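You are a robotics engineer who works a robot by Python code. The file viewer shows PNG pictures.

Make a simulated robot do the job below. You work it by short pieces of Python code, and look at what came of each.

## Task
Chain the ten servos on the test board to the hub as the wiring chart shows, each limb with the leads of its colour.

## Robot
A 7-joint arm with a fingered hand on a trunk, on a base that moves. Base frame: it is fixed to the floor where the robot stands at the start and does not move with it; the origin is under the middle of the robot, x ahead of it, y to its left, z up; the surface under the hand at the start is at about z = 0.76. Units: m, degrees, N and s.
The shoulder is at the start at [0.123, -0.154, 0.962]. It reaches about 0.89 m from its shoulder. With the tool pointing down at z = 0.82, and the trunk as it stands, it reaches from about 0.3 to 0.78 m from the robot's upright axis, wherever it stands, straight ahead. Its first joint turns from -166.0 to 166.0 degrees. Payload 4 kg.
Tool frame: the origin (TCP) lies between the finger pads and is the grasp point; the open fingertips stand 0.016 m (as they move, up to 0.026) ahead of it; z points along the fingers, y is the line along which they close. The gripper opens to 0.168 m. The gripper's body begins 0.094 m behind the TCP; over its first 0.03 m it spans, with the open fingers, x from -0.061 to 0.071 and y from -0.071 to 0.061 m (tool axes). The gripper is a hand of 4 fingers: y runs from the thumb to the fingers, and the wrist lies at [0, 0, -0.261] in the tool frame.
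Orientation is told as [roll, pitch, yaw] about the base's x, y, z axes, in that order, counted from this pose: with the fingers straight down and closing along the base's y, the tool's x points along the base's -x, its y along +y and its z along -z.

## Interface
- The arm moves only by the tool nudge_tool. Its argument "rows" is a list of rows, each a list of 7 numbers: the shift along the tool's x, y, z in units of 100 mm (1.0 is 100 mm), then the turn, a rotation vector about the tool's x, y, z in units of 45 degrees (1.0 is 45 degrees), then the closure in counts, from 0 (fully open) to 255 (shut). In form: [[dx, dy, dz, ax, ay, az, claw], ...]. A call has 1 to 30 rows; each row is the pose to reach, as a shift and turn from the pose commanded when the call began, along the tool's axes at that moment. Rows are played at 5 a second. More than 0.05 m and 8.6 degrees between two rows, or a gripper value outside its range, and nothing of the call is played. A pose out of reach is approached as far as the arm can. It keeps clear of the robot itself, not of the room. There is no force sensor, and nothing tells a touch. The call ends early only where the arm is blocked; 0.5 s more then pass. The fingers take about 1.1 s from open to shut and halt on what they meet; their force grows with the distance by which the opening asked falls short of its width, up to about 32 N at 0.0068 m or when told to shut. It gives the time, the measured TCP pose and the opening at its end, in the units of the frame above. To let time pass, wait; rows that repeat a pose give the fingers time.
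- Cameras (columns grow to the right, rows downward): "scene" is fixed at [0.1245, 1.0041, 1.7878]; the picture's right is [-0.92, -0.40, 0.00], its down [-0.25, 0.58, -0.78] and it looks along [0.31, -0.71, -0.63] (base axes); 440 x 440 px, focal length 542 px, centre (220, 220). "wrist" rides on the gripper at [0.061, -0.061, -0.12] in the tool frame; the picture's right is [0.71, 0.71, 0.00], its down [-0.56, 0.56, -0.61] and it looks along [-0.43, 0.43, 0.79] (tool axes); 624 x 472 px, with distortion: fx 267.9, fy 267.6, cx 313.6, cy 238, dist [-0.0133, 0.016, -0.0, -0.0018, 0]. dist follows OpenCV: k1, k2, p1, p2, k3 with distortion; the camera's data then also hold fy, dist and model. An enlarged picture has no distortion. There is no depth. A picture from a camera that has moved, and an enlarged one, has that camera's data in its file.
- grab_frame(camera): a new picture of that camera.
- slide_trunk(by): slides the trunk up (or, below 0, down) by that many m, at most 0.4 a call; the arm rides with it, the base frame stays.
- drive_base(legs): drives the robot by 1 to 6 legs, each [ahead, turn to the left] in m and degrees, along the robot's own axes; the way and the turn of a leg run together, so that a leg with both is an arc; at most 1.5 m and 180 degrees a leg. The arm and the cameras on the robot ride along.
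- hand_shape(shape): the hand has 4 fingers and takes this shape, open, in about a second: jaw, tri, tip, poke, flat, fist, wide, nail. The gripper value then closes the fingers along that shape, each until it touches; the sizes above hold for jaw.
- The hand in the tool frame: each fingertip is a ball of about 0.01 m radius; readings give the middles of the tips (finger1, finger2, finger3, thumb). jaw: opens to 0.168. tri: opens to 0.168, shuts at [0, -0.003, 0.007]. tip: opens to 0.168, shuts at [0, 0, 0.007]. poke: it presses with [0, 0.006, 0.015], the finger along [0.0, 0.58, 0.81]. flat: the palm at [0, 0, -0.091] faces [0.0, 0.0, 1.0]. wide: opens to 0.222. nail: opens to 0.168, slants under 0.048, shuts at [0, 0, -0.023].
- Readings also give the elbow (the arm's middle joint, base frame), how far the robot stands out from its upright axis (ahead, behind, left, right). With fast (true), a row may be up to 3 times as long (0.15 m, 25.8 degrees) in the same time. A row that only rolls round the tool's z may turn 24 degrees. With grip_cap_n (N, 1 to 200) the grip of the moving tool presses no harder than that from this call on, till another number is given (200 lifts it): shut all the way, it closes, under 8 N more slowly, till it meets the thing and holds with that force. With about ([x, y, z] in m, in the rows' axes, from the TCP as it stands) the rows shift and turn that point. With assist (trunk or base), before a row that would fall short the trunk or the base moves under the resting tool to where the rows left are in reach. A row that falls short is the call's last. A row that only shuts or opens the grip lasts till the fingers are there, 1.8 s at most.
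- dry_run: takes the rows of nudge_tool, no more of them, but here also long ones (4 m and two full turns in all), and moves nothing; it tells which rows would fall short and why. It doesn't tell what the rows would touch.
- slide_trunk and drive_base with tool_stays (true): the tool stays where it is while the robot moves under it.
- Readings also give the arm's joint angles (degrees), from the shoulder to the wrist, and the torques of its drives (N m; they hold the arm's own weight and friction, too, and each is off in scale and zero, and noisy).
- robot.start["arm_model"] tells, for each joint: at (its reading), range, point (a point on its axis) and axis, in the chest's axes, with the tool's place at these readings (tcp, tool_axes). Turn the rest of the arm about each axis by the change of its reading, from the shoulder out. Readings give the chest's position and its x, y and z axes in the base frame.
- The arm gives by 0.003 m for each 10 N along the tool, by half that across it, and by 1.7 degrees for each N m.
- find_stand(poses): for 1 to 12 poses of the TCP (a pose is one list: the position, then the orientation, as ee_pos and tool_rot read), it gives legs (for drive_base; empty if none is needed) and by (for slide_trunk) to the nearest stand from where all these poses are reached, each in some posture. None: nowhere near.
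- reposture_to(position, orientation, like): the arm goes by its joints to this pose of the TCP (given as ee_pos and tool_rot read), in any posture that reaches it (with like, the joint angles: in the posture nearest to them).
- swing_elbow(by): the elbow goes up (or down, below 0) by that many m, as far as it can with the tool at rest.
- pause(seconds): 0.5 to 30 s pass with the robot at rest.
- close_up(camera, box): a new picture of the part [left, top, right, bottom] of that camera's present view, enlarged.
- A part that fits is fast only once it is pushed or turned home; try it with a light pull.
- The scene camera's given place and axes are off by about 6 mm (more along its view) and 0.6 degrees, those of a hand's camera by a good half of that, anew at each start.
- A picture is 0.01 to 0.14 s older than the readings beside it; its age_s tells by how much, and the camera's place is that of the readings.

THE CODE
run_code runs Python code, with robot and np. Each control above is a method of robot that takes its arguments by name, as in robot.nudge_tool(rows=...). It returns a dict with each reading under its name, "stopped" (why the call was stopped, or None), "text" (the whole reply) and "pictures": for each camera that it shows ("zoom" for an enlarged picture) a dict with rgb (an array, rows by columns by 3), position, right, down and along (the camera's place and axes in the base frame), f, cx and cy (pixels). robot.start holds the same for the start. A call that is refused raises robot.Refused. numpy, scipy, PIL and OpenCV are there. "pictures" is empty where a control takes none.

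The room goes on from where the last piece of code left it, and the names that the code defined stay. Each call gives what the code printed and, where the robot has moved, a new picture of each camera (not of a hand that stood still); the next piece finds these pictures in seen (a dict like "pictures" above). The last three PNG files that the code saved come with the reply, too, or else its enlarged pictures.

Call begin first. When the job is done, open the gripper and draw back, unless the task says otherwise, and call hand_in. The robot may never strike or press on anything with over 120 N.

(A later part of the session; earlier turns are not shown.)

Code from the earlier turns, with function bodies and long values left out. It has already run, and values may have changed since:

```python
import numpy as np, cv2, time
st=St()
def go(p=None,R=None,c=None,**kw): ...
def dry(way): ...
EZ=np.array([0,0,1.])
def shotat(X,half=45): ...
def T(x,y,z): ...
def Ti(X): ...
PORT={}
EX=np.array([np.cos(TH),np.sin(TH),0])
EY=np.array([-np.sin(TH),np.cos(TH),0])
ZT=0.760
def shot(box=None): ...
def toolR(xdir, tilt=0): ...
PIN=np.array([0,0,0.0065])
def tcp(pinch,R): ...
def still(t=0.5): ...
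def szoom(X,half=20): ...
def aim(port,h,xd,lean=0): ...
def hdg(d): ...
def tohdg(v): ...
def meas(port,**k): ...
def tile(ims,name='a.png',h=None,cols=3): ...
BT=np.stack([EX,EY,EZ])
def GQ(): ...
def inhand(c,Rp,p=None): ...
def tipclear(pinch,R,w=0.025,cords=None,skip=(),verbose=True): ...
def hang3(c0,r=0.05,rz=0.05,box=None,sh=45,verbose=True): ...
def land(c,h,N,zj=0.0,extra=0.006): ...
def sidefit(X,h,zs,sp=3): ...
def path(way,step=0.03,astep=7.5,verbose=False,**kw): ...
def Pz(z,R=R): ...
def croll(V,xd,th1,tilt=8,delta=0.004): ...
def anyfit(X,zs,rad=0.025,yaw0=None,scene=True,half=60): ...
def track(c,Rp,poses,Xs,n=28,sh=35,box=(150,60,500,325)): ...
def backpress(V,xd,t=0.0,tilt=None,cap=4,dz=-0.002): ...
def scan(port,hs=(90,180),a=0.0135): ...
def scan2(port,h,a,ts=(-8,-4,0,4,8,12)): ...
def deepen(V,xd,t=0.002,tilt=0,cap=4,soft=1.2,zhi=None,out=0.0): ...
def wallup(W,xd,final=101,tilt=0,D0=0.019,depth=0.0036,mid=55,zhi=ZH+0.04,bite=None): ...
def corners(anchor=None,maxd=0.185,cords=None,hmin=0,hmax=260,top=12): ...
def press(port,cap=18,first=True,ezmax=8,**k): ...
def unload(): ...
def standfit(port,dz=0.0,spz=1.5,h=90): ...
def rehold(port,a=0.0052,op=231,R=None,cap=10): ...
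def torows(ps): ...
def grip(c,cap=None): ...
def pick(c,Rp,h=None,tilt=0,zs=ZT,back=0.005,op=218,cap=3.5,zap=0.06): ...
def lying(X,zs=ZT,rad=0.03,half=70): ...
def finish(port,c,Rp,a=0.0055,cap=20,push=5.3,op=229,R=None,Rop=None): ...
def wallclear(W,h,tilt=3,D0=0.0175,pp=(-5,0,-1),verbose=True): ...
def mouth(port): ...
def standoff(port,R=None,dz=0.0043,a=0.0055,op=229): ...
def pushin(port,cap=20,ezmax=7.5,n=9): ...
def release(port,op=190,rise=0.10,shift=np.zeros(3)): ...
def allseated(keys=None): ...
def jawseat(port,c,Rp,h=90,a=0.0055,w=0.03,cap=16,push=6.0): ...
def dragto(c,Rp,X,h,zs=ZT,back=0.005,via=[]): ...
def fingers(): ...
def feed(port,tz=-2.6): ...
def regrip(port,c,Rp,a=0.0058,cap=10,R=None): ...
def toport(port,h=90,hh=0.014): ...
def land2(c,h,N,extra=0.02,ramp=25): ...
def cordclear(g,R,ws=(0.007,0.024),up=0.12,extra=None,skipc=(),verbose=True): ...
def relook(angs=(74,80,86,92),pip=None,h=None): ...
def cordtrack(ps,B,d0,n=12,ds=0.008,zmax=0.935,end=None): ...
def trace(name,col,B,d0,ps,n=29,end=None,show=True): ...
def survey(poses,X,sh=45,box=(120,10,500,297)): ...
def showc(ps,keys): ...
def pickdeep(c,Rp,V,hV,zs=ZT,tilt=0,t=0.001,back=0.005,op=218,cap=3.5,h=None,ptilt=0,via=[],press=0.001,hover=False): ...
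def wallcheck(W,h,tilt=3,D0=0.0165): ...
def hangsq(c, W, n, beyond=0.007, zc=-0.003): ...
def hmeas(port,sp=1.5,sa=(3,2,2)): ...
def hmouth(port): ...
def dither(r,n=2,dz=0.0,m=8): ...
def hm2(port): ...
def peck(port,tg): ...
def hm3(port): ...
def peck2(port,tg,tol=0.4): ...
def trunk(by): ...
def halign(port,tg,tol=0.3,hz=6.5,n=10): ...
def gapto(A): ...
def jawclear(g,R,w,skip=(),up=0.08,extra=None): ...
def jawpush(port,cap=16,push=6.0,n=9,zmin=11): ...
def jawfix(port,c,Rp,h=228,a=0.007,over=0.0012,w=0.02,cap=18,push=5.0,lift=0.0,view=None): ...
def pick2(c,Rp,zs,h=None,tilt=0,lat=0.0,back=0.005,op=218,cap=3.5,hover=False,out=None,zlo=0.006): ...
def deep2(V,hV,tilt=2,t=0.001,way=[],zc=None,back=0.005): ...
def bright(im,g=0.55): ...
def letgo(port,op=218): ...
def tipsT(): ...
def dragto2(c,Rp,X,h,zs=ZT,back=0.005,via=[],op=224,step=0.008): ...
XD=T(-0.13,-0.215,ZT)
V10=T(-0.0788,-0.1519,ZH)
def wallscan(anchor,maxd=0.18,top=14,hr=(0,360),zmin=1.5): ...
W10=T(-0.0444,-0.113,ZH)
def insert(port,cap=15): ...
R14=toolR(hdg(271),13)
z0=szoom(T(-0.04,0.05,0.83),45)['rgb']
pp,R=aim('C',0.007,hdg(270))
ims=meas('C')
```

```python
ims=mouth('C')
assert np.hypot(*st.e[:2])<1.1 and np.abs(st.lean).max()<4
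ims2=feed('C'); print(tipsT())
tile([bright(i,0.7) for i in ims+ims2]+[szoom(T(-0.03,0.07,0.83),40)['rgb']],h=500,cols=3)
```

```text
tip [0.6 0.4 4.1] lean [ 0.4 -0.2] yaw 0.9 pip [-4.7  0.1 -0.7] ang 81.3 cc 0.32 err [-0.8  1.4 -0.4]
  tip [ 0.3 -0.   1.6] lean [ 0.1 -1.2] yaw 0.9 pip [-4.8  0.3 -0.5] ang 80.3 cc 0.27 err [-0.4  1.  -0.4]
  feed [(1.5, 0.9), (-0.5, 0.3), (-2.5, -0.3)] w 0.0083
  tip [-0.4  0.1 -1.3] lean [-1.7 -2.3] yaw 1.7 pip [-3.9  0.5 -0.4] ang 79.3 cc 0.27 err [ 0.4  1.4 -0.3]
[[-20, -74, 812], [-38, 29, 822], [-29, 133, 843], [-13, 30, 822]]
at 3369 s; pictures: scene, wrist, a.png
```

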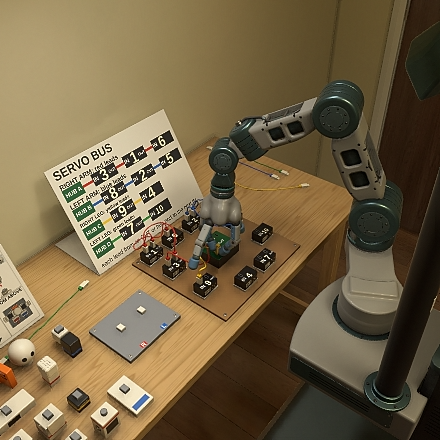

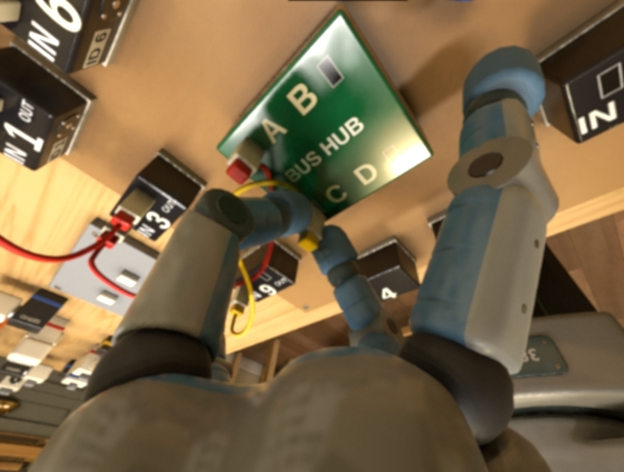

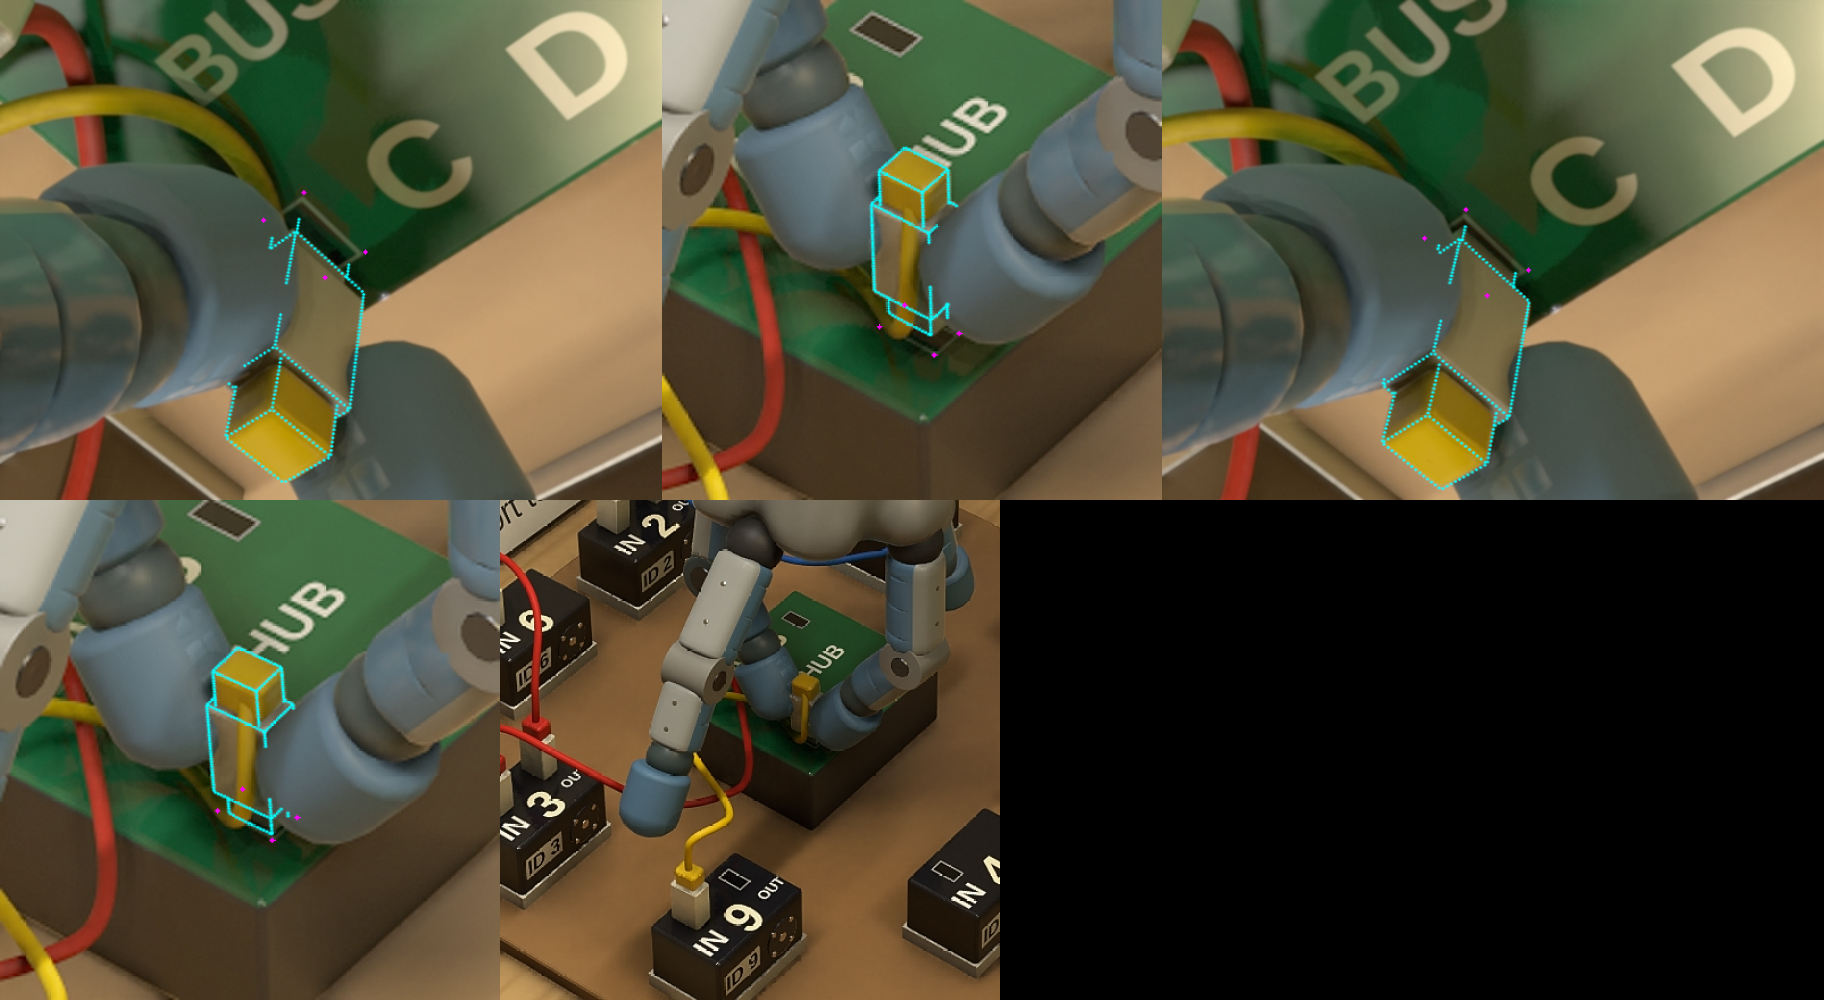

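```python
c,Rp,ims=pushin('C',cap=15); print(inhand(c,Rp),tipsT())
tile([bright(i,0.7) for i in ims]+[szoom(T(-0.03,0.07,0.83),40)['rgb']],h=500,cols=3)
```

```text
ez 0.6 hp 18.1 tip [-0.6 -0.2 -1.9] lean [-1.3 -2.1] yaw 2.7 w 0.0089
  ez 0.9 hp 16.6 tip [-0.8 -0.1 -2.9] lean [-2.3  0.1] yaw 1.8 w 0.009
  ez 1.4 hp 15.3 tip [-0.6  0.1 -3.5] lean [-1.4  1.1] yaw 2.2 w 0.009
  ez 2.8 hp 14.9 tip [-0.3  0.4 -4.1] lean [-0.5  2. ] yaw 0.8 w 0.009
  ez 2.8 hp 13.1 tip [-0.7  0.2 -5.9] lean [-1.5 -0.6] yaw 1.7 w 0.0091
  ez 3.3 hp 11.8 tip [-0.8  0.1 -7.2] lean [-1.3 -0.2] yaw 2.1 w 0.0095
  ez 4.4 hp 11.1 tip [-0.8  0.1 -7.5] lean [-1.2 -0.5] yaw 1.5 w 0.0095
  ez 5.8 hp 10.7 tip [-0.7  0.1 -7.6] lean [-1.1 -0.7] yaw 1.3 w 0.0095
{'pip': array([-1.3,  1.5, -0.2]), 'ang': 80.9, 'skew': array([0.5, 1.6]), 'down': 88.7} [[-20, -69, 800], [-37, 28, 815], [-28, 125, 830], [-14, 29, 815]]
at 3379 s; pictures: scene, wrist, a.png
```

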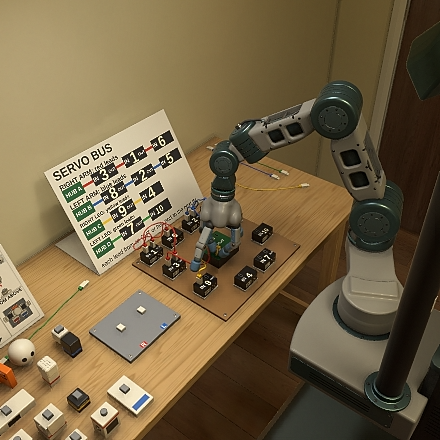

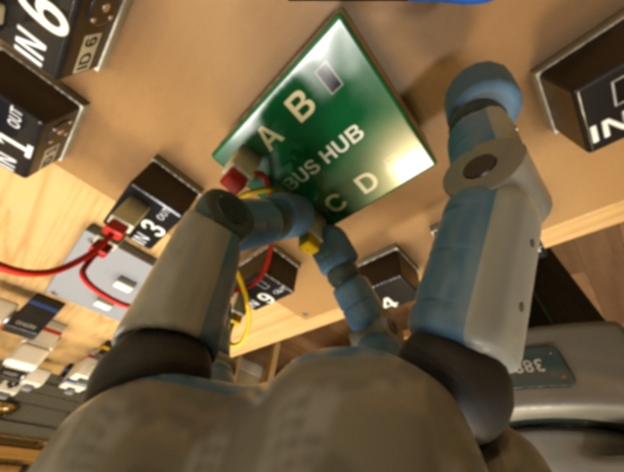

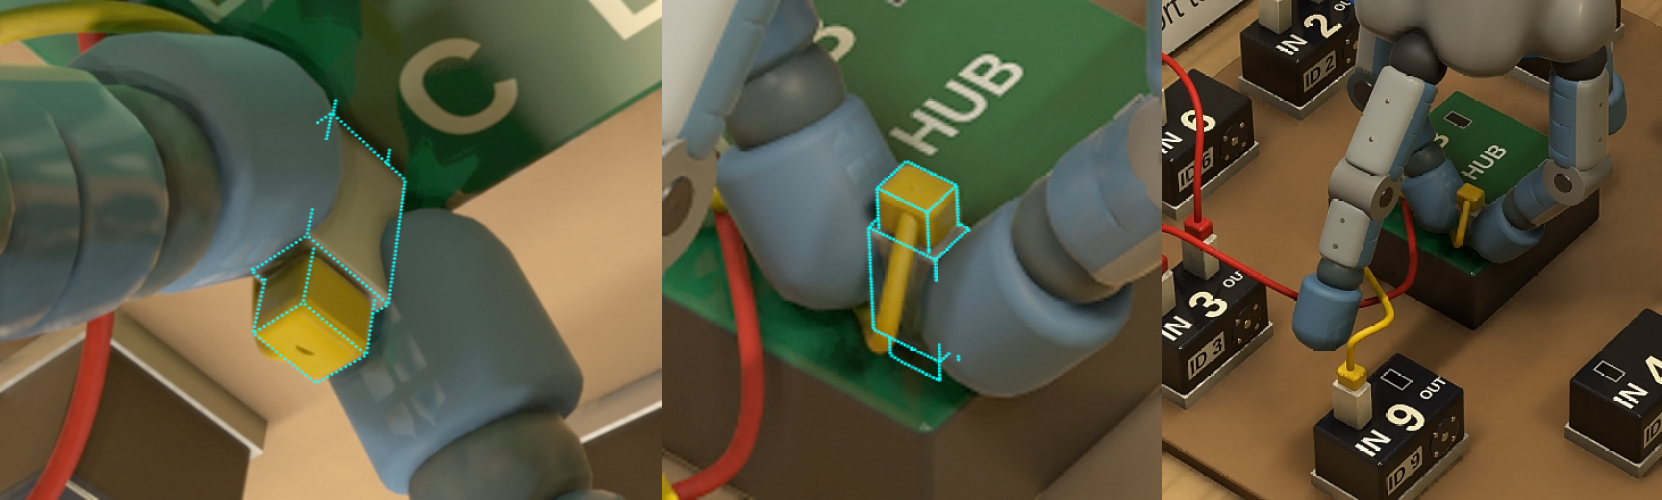

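```python
letgo('C',224); z0=szoom(T(-0.03,0.07,0.83),40)['rgb']; go(st.cp+[0,0,0.018],step=0.004); z1=szoom(T(-0.03,0.07,0.83),40)['rgb']
go(st.cp+[0,0,0.018],step=0.005); z2=szoom(T(-0.03,0.07,0.84),45)['rgb']
tile([z0,z1,z2],h=500,cols=4)
```

```text
at 3388 s; pictures: scene, wrist, a.png
```

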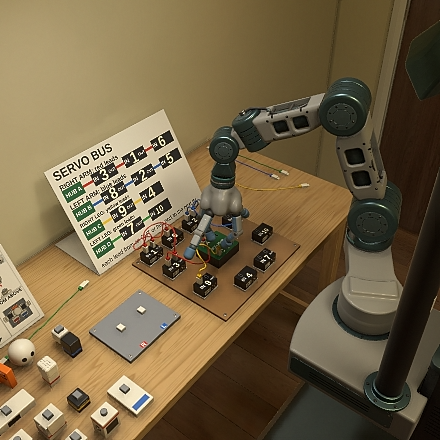

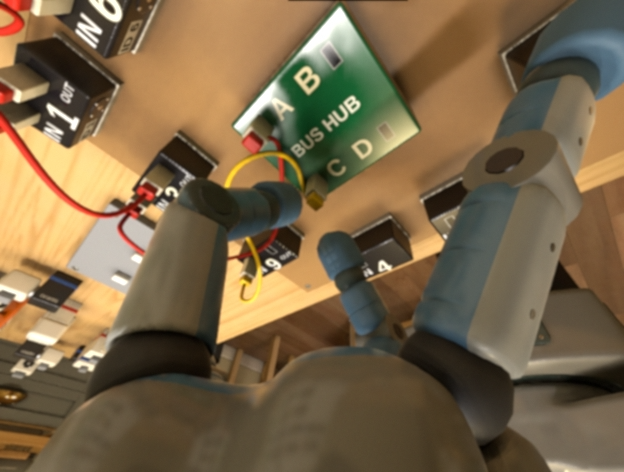

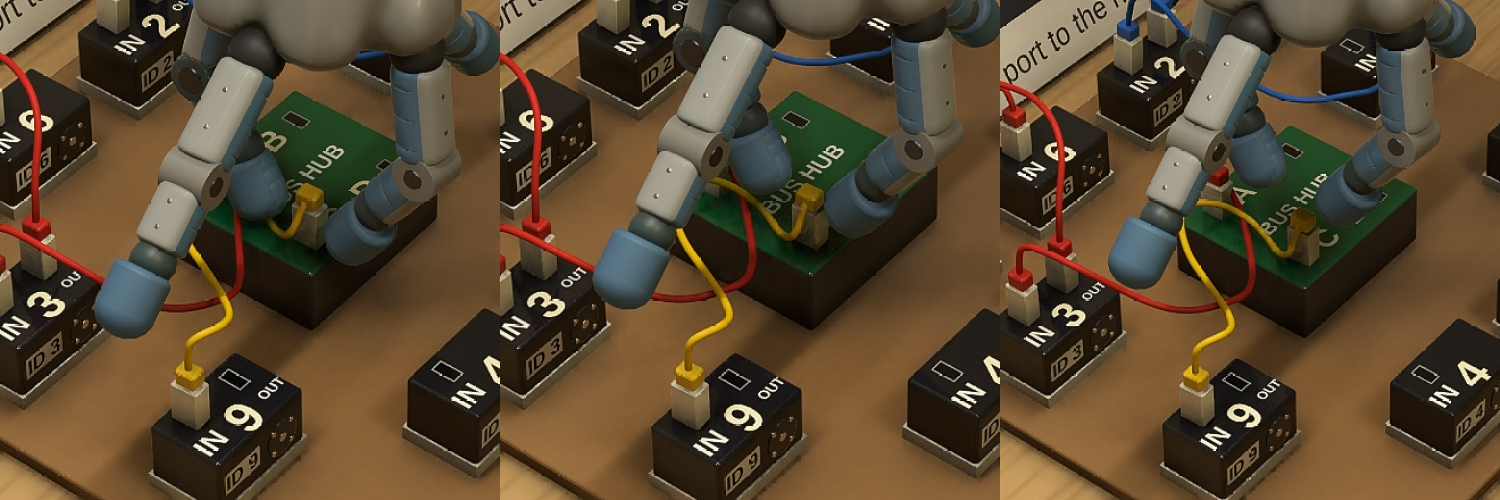

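```python
go(st.cp+[0,0,0.05],step=0.012)
ps=survey([(T(-0.02,0.12,0.935),265),(T(0.0,0.11,0.935),200),(T(-0.01,0.07,0.935),140)],T(-0.01,0.08,0.83),45,box=(100,0,520,318))
trace('Y1','yellow',PORT['9i']+[0,0,0.027],EZ,ps,n=29,end=PORT['C']+[0,0,0.022])
trace('R1','red',PORT['3i']+[0,0,0.027],EZ,ps,n=29,end=PORT['A']+[0,0,0.022])
go(T(-0.02,-0.15,0.96),toolR(hdg(170)),step=0.025); still()
ims=allseated(['C','9i','A','3i'])
tile(showc(ps,['Y1','R1'])+ims,h=420,cols=4)
```

```text
Y1 1.57 [[-54, 139, 830], [-58, 130, 848], [-50, 110, 841], [-32, 97, 833], [-11, 86, 829], [9, 74, 829], [21, 54, 828], [16, 35, 816], [-3, 29, 803], [-23, 38, 812]]
R1 1.98 [[52, 139, 830], [42, 138, 850], [19, 137, 853], [-3, 130, 846], [-20, 118, 835], [-32, 99, 828], [-32, 76, 822], [-19, 57, 815], [-3, 41, 808], [13, 26, 804]]
C seat dz -0.7 tilt [-1.3 -1.9  0.8] fit 1.34 0.5
9i seat dz -0.1 tilt [-2.  -0.7  0. ] fit 1.39 0.81
A seat dz -0.3 tilt [-0.9 -1.1  1.4] fit 0.98 0.39
3i seat dz -0.7 tilt [-1.4 -1.2  1.2] fit 1.47 0.81
at 3399 s; pictures: scene, wrist, a.png
```

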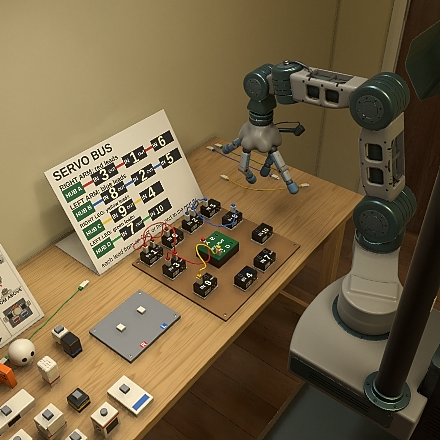

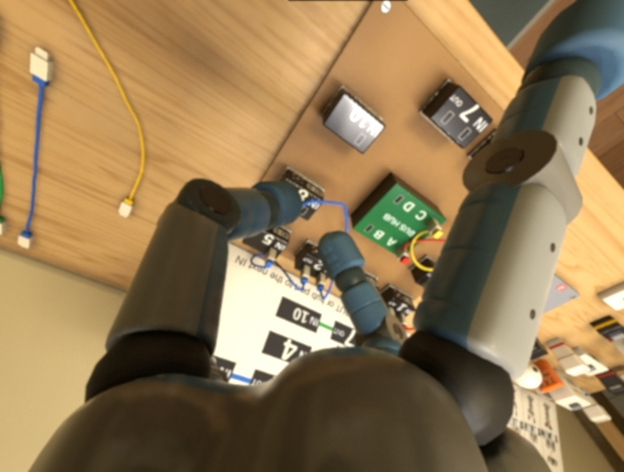

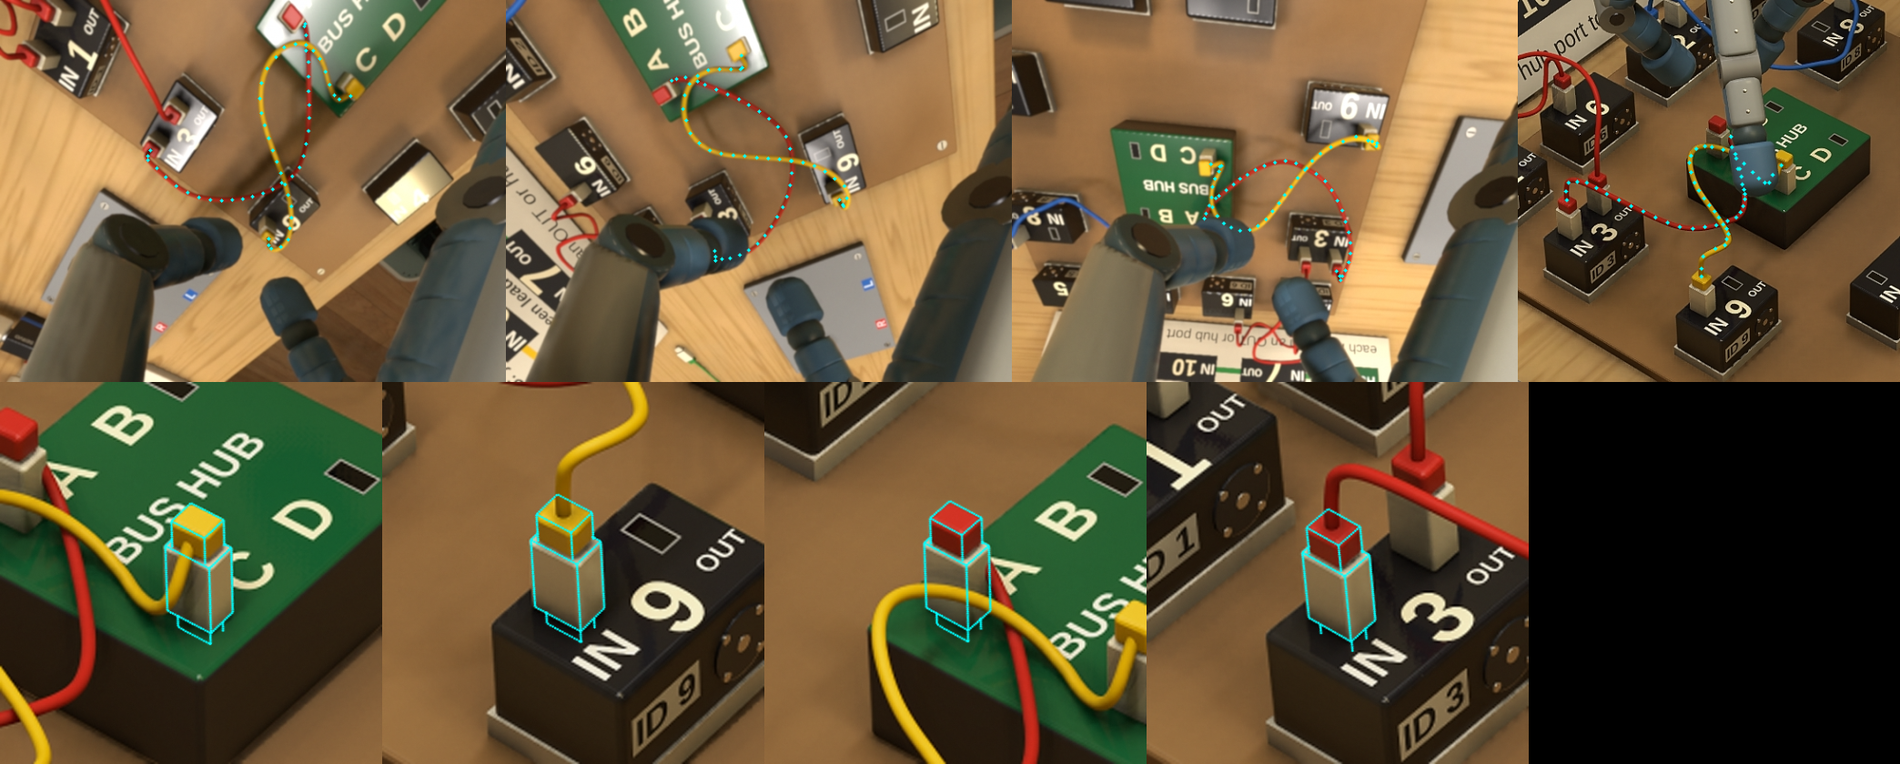

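```python
R=toolR(hdg(268)); go(T(-0.10,0.109,0.93),R,255,step=0.025); grip(255,cap=3)
go(tcp(T(-0.10,0.109,0.838),R),step=0.008); go(tcp(T(-0.05,0.109,0.838),R),step=0.004); still(); z0=szoom(T(-0.03,0.10,0.83),36)['rgb']; a0=shot()['rgb']
go(tcp(T(-0.033,0.109,0.838),R),step=0.003); still(); z1=szoom(T(-0.03,0.10,0.83),36)['rgb']; print(tipsT())
path([(tcp(T(-0.09,0.109,0.84),R),None,255,0.005),(T(-0.10,0.109,0.90),None,255,0.01)]); still(); z2=szoom(T(-0.03,0.10,0.83),36)['rgb']
tile([z0,z1,z2,a0,shot()['rgb']],h=480,cols=3)
```

```text
[[-39, -7, 850], [-44, 110, 837], [-32, 221, 846], [-28, 110, 836]]
at 3415 s; pictures: scene, wrist, a.png
```

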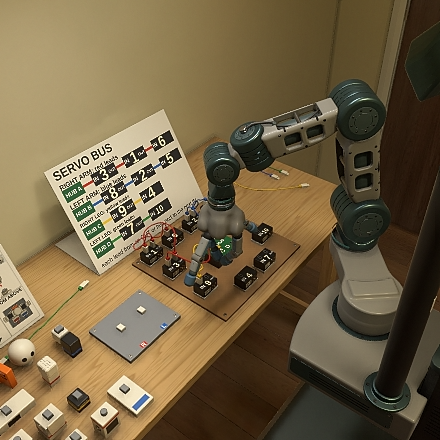

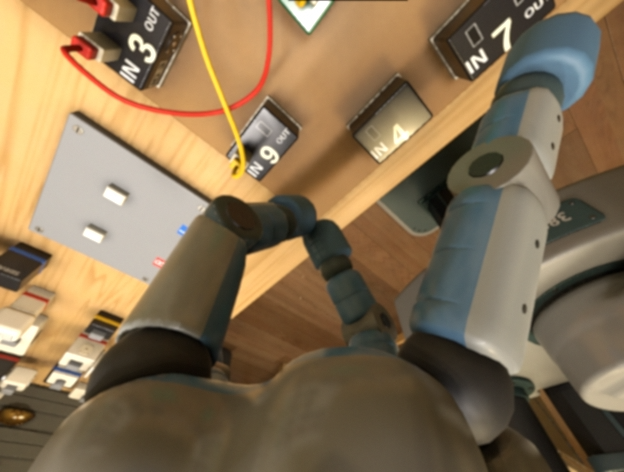

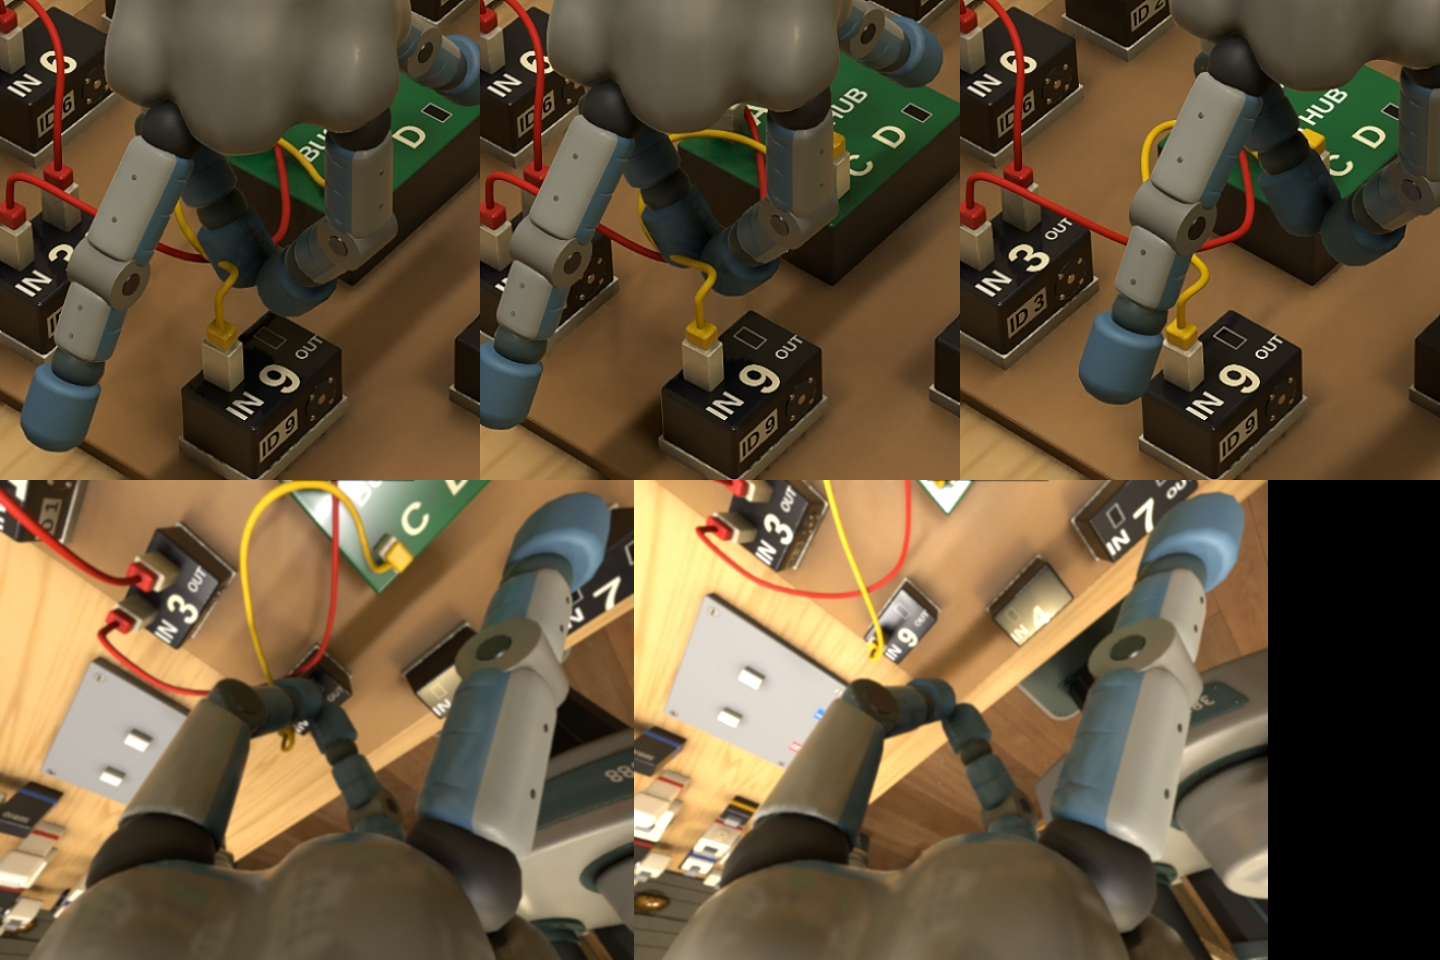

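```python
path([(T(-0.10,0.05,0.95),toolR(hdg(230)),200,0.02),(T(0.02,-0.37,0.93),toolR(hdg(195)),200,0.025)]); still()
c,Rp,ims=lying(T(0.0,-0.41,ZT),ZT,0.04); cL,RL=c,Rp; w0=shot()['rgb']; h0=tohdg(Rp[:,0])%360
tile(ims+[w0],h=450,cols=3)
```

```text
plug at [-0.0194 -0.4209  0.7639] heading in table frame -128.5 fit 0.74 1.92 0.88
at 3421 s; pictures: scene, wrist, a.png
```

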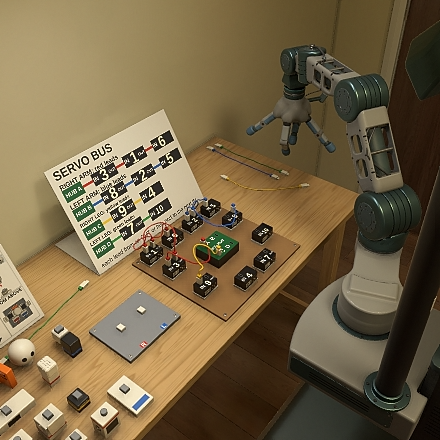

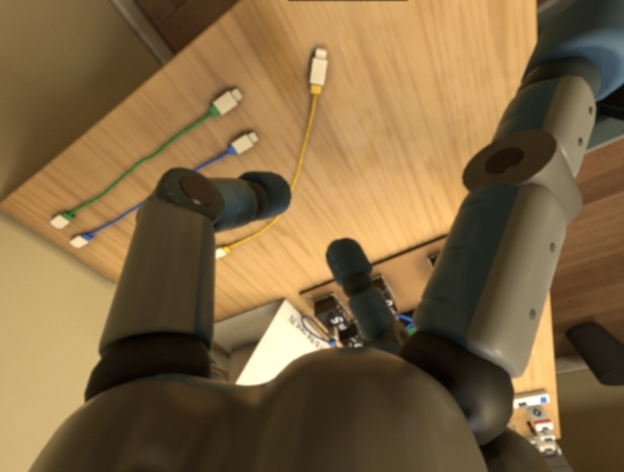

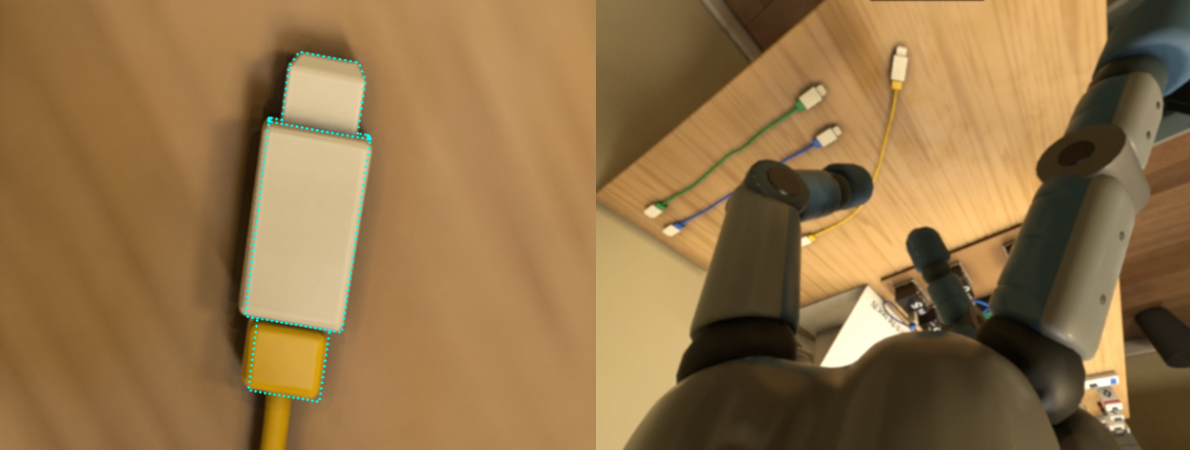

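```python
R=toolR(RL[:,0]); print(dry([(tcp(cL+[0,0,0.06],R),R),(tcp(cL+[0,0,0.006],R),R)]))
dragto2(cL,RL,XD,168,via=[(T(-0.045,-0.41,ZT),212),(T(-0.075,-0.37,ZT),188),(T(-0.105,-0.30,ZT),168)],op=218)
c,Rp,ims=lying(XD,ZT,0.03); cL,RL=c,Rp
tile(ims+[szoom(T(0.0,-0.30,0.76),75)['rgb']],h=500,cols=3)
```

```text
every row is in reach
fingertips at the last pose, as now bent (base frame): [[0.327, -0.461, 0.788], [0.411, -0.366, 0.768], [0.528, -0.315, 0.788], [0.444, -0.411, 0.768]]
  JOINTS [  88.1  -55.8   39.1   56.5   -0.6   84.4 -173. ]
 w 0.0096
 after drag w 0.0077
plug at [-0.1313 -0.2135  0.7639] heading in table frame 166.0 fit 0.72 1.81 0.83
at 3441 s; pictures: scene, wrist, a.png
```

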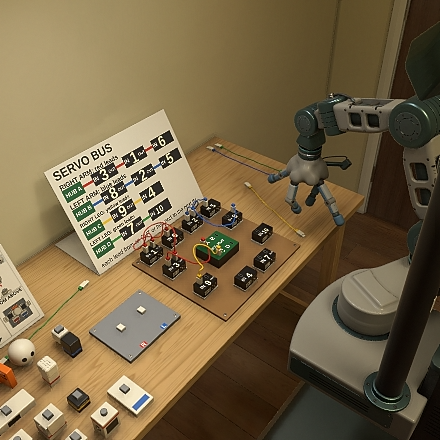

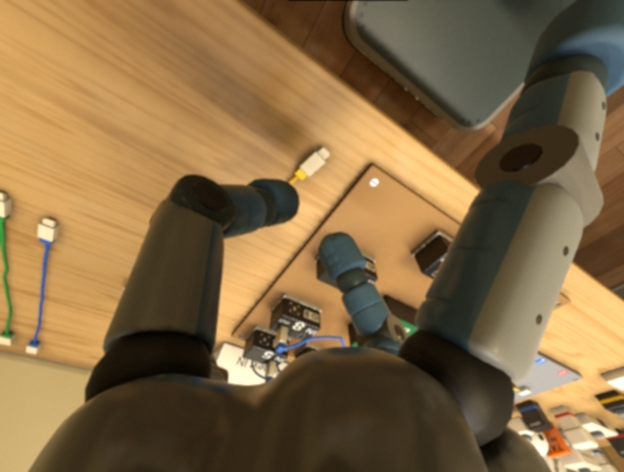

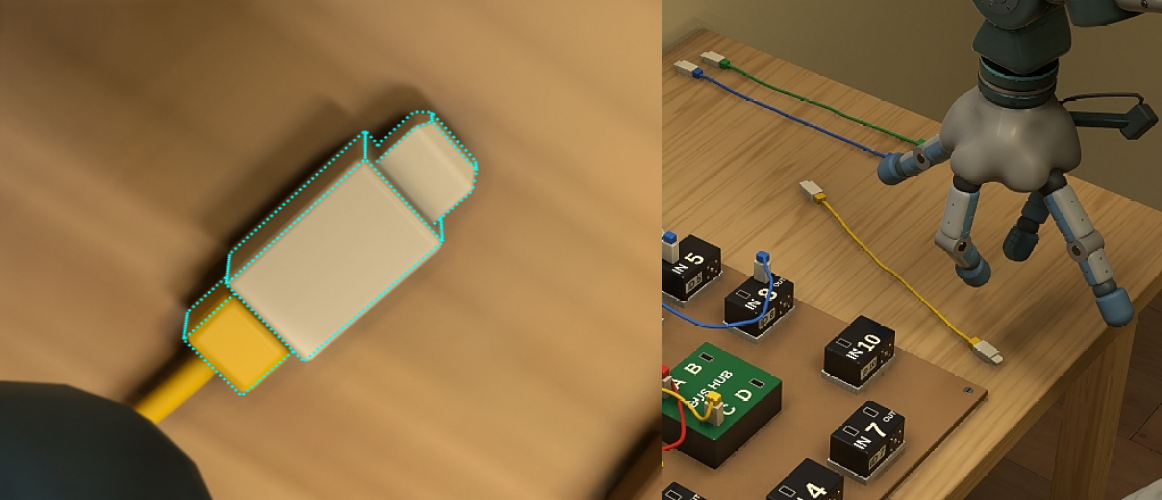

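```python
def firstplug(c,Rp,final=92):
    ims=pickdeep(c,Rp,V10,225,ZT,tilt=2)
    assert abs(st.d['ang'])<15 and abs(st.d['pip'][2])<3.5 and st.fit>1.2, 'check deepen'
    go(st.cp+[0,0,0.04],step=0.01); go(np.r_[(W10-0.026*hdg(190))[:2],0.87],toolR(hdg(190),2),step=0.008,astep=4)
    wallup(W10,hdg(190),final,2,0.0165,zhi=0.834); go(st.cp+[0,0,0.035],step=0.008)
    return ims[1:2]+relook(angs=(76,82,88,94),h=85)
ims=firstplug(cL,RL,92)
tile(ims+[szoom(T(0.02,-0.16,0.82),70)['rgb']],h=450,cols=4)
```

```text
pick err [-0.8  0.4  1.8] [-0.6  0.5  1.4] w 0.0103 [[14.3, 5.6], [-13.6, 6.0]]
 deepen err [-2.5  1.1 -1. ] 0.0088 0.0078
fit 1.83 0.69 {'pip': array([-3.5,  0.2, -1.9]), 'ang': -0.7, 'skew': array([0.3, 1.5]), 'down': 1.3} w 0.0086
 wall err [-1.1  2.2 -1.1] 0.006
fit 1.11 {'pip': array([-0.7,  0.8,  0.2]), 'ang': 87.1, 'skew': array([1.8, 2.8]), 'down': 86.5} w 0.0059
at 3479 s; pictures: scene, wrist, a.png
```

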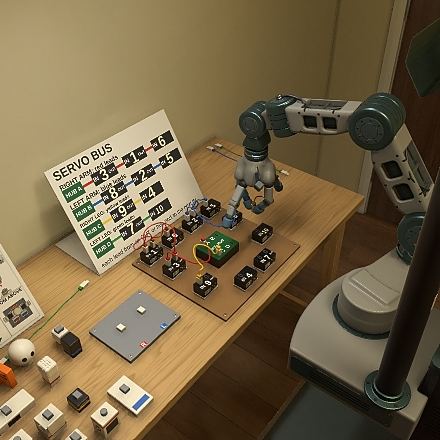

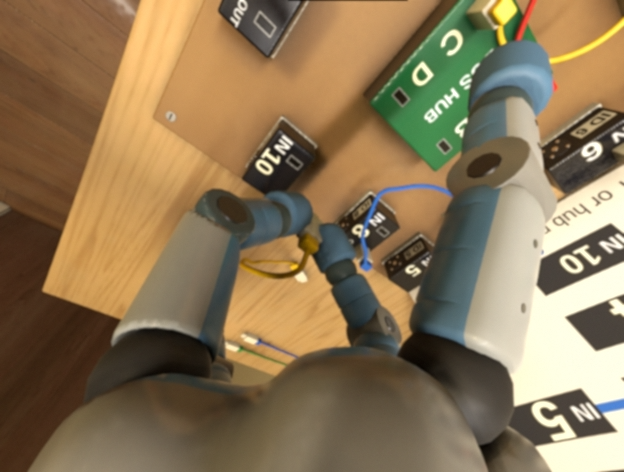

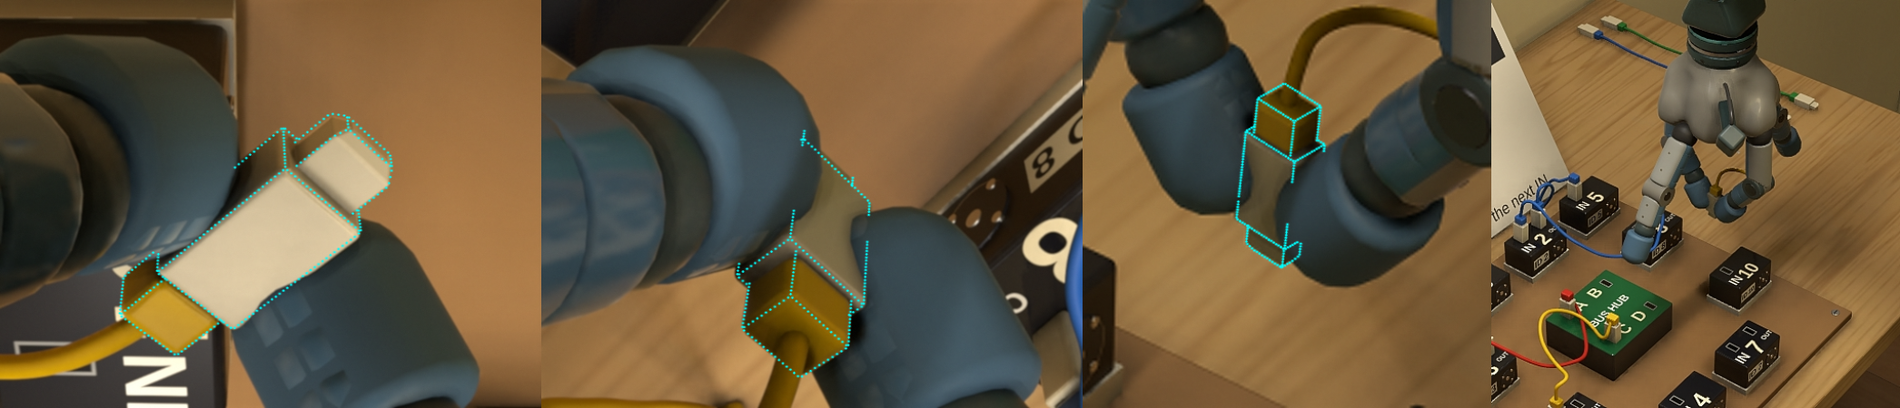

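```python
def hoist(way):
    grip(255,cap=6.5); st.hold=(st.ct.copy(),st.Rt.copy(),dict(st.d))
    path([(T(-0.03,-0.17,0.96),toolR(hdg(90)),255,0.012),(T(-0.04,-0.20,1.075),None,255,0.012)]); still(1.0)
    if way: path([(w,None,255,0.014) for w in way[:-1]]+[(way[-1],None,255,0.008)])
    still(2.5); print(st.w); return hang3(st.p-[0,0,0.205]-0.03*EY-0.02*EX,r=0.045,rz=0.04)
c,Rp,h,ims=hoist([T(-0.12,-0.10,1.075),T(-0.12,0.23,1.075),T(-0.12,0.27,1.075)]); print(np.round(BT@(st.p-c)*1000))
for x,y in ((-0.13,0.215),(-0.13,0.235),(-0.13,0.255)):
    print(x,y,[(hh,float(tipclear(T(x,y,ZT+0.0103),toolR(hdg(hh)),0.024,verbose=False)[:2,2].min())) for hh in range(80,200,10)])
tile(ims,h=400,cols=4)
```

```text
0.0064
hanging at [-0.1433  0.2348  0.868 ] face normal 155.7 down 90 fit 2.0
[ 21.  36. 205.]
-0.13 0.215 [(80, -0.4), (90, -0.4), (100, -0.4), (110, -1.6), (120, -20.4), (130, -26.8), (140, -14.4), (150, -0.4), (160, 2.1), (170, 9.6), (180, 5.3), (190, -0.4)]
-0.13 0.235 [(80, -0.4), (90, -0.4), (100, -0.4), (110, -1.6), (120, -20.5), (130, -18.1), (140, -2.8), (150, 3.8), (160, 9.6), (170, 4.6), (180, -0.4), (190, -0.4)]
-0.13 0.255 [(80, -0.4), (90, -0.4), (100, -0.4), (110, -1.6), (120, -13.6), (130, -1.3), (140, 7.1), (150, 9.6), (160, 3.5), (170, -0.4), (180, -0.4), (190, -0.4)]
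at 3498 s; pictures: scene, wrist, a.png
```

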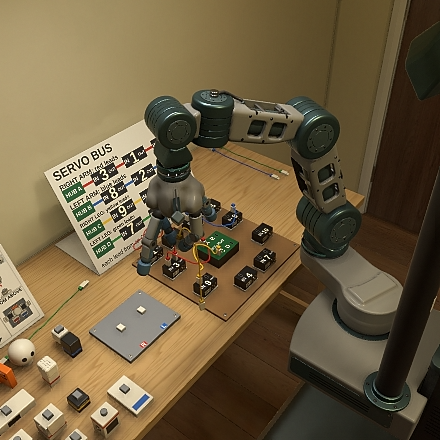

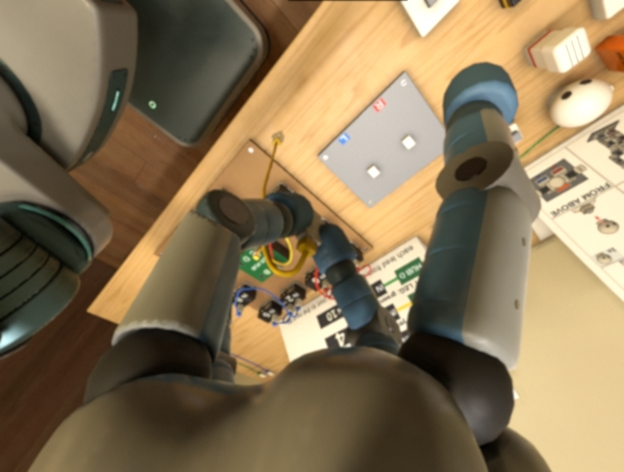

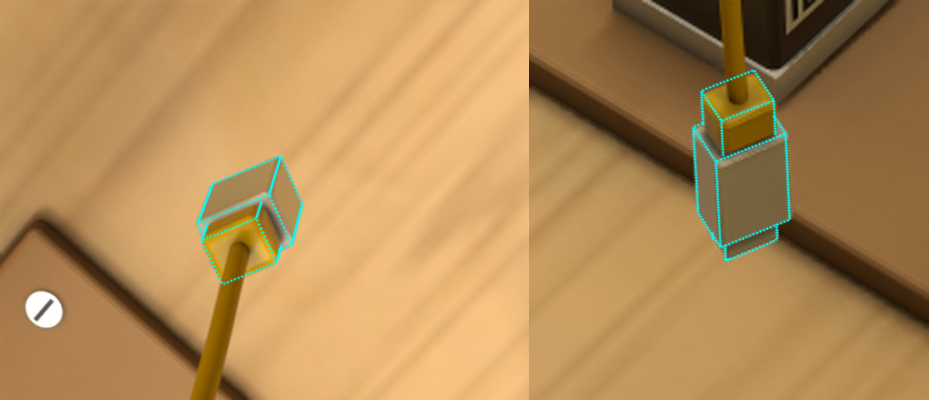

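```python
Jp,hh=land(c,336,T(-0.158,0.248,ZT),extra=0.02)
c,Rp,ims=anyfit(Jp-0.034*hdg(hh),ZT,rad=0.035); cL,RL=c,Rp; print(np.round(Ti(st.p),3))
st.ct,st.Rt,st.d=st.hold; grip(255,cap=5)
path([(T(-0.095,0.19,0.915),None,255,0.008),(T(-0.10,0.135,0.885),None,255,0.008),(T(-0.098,0.112,0.862),None,255,0.006)]); still()
ims0=relook(angs=(80,86,92))
tile(ims+ims0+[szoom(T(-0.09,0.16,0.82),60)['rgb']],h=420,cols=3)
```

```text
hanging at [-0.1575  0.2474  0.7919] face normal 157.8 down 90 fit 1.55
 plug [-0.1343  0.2376  0.763 ] hdg 155.4 slope 0.1 width elev 14.0 normal elev 76.0
  fit 1.55 2.29 side False
[-0.086  0.263  0.948]
fit 1.19 {'pip': array([-0.2, -0.1, -0. ]), 'ang': 79.7, 'skew': array([1.8, 2. ]), 'down': 79.5} w 0.0054
at 3514 s; pictures: scene, wrist, a.png
```

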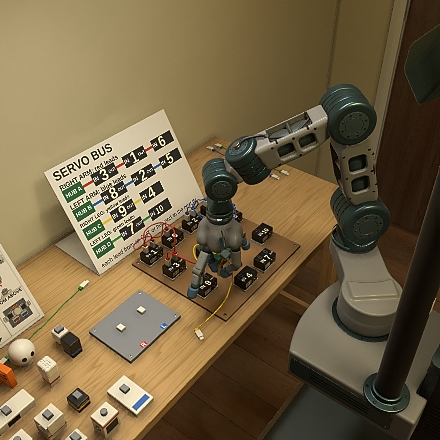

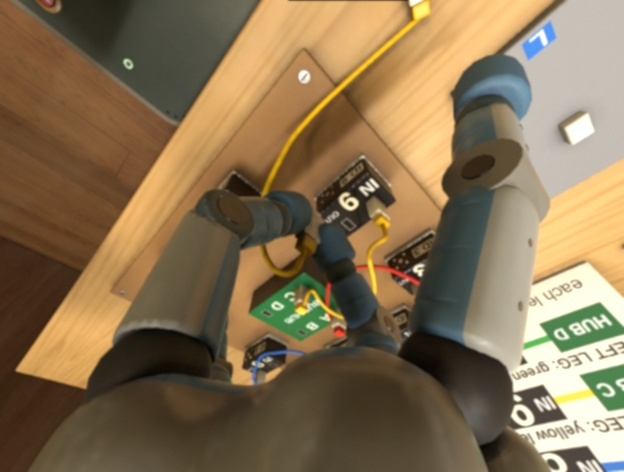

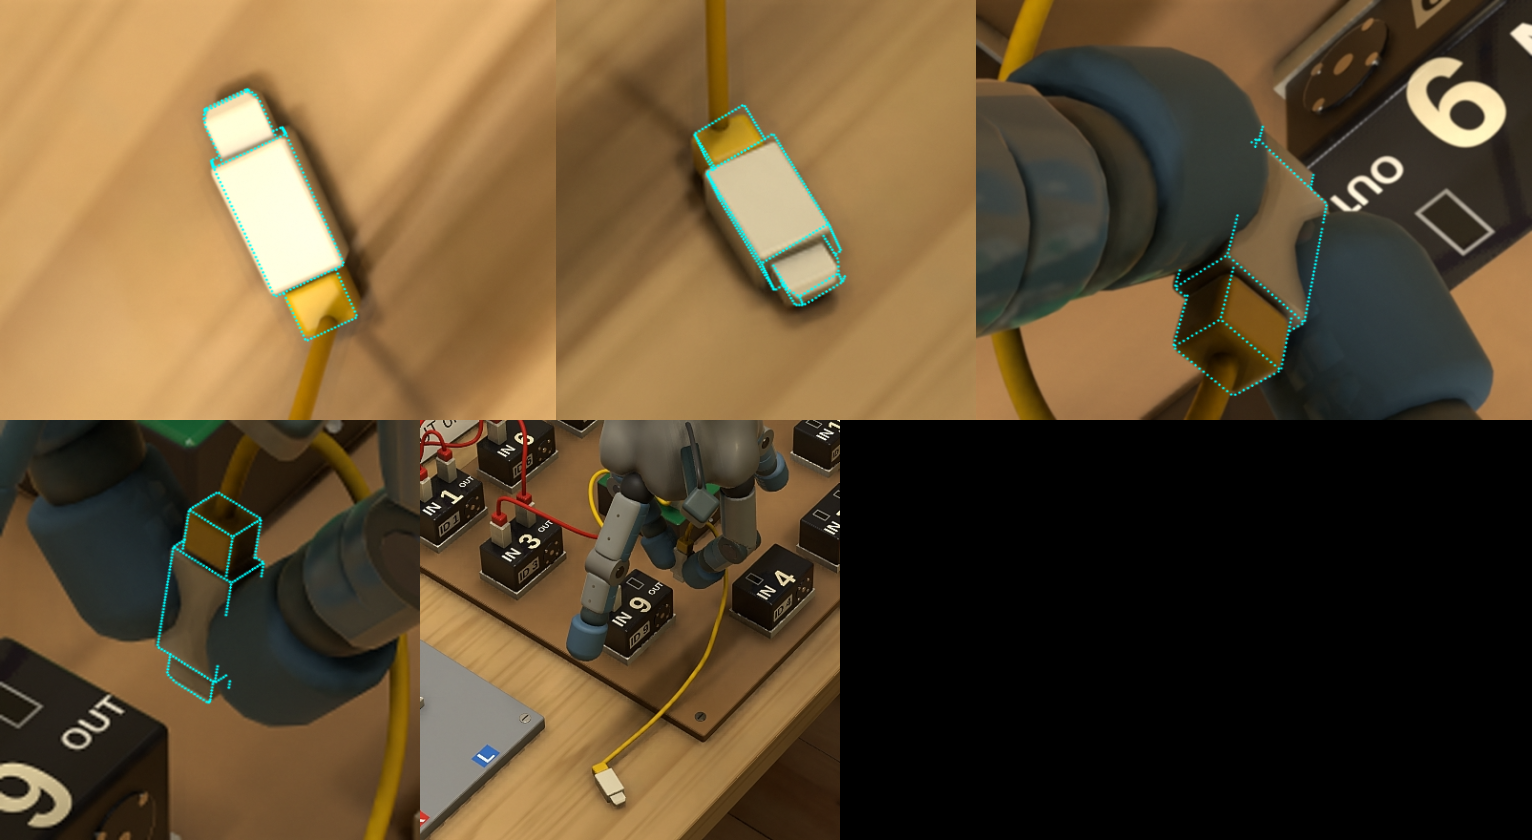

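```python
pp,R=aim('9o',0.014,hdg(90)); print(tohdg(R[:,0]),np.degrees(np.arcsin(-R[2,0]))); tipclear(pp+R@PIN-[0,0,0.018],R,0.006)
path([(pp-0.042*EX,R,255,0.005),(pp,R,255,0.004)],astep=3); still(); ims=meas('9o',sa=(2,4,2),sp=(1.2,1.2,1.2)); print(tipsT())
tile([bright(i,0.7) for i in ims]+[szoom(T(-0.04,0.11,0.83),36)['rgb']],h=520,cols=3)
```

```text
92.34680532250938 10.315517195886068
 clear f1,f2,f3,th [[32.1, 3.0, 33.1, 3.4], [26.1, 3.0, 19.7, 3.4], [26.0, 3.0, 10.1, 3.4]]
  tip [-2.1  2.  13.4] lean [0.8 0.3] yaw -0.0 pip [ 0.4 -0.5 -0.4] ang 79.6 cc 0.25 err [-0.6  1.9 -1.4]
[[-60, 213, 818], [-43, 114, 833], [-51, 13, 854], [-66, 113, 834]]
at 3518 s; pictures: scene, wrist, a.png
```

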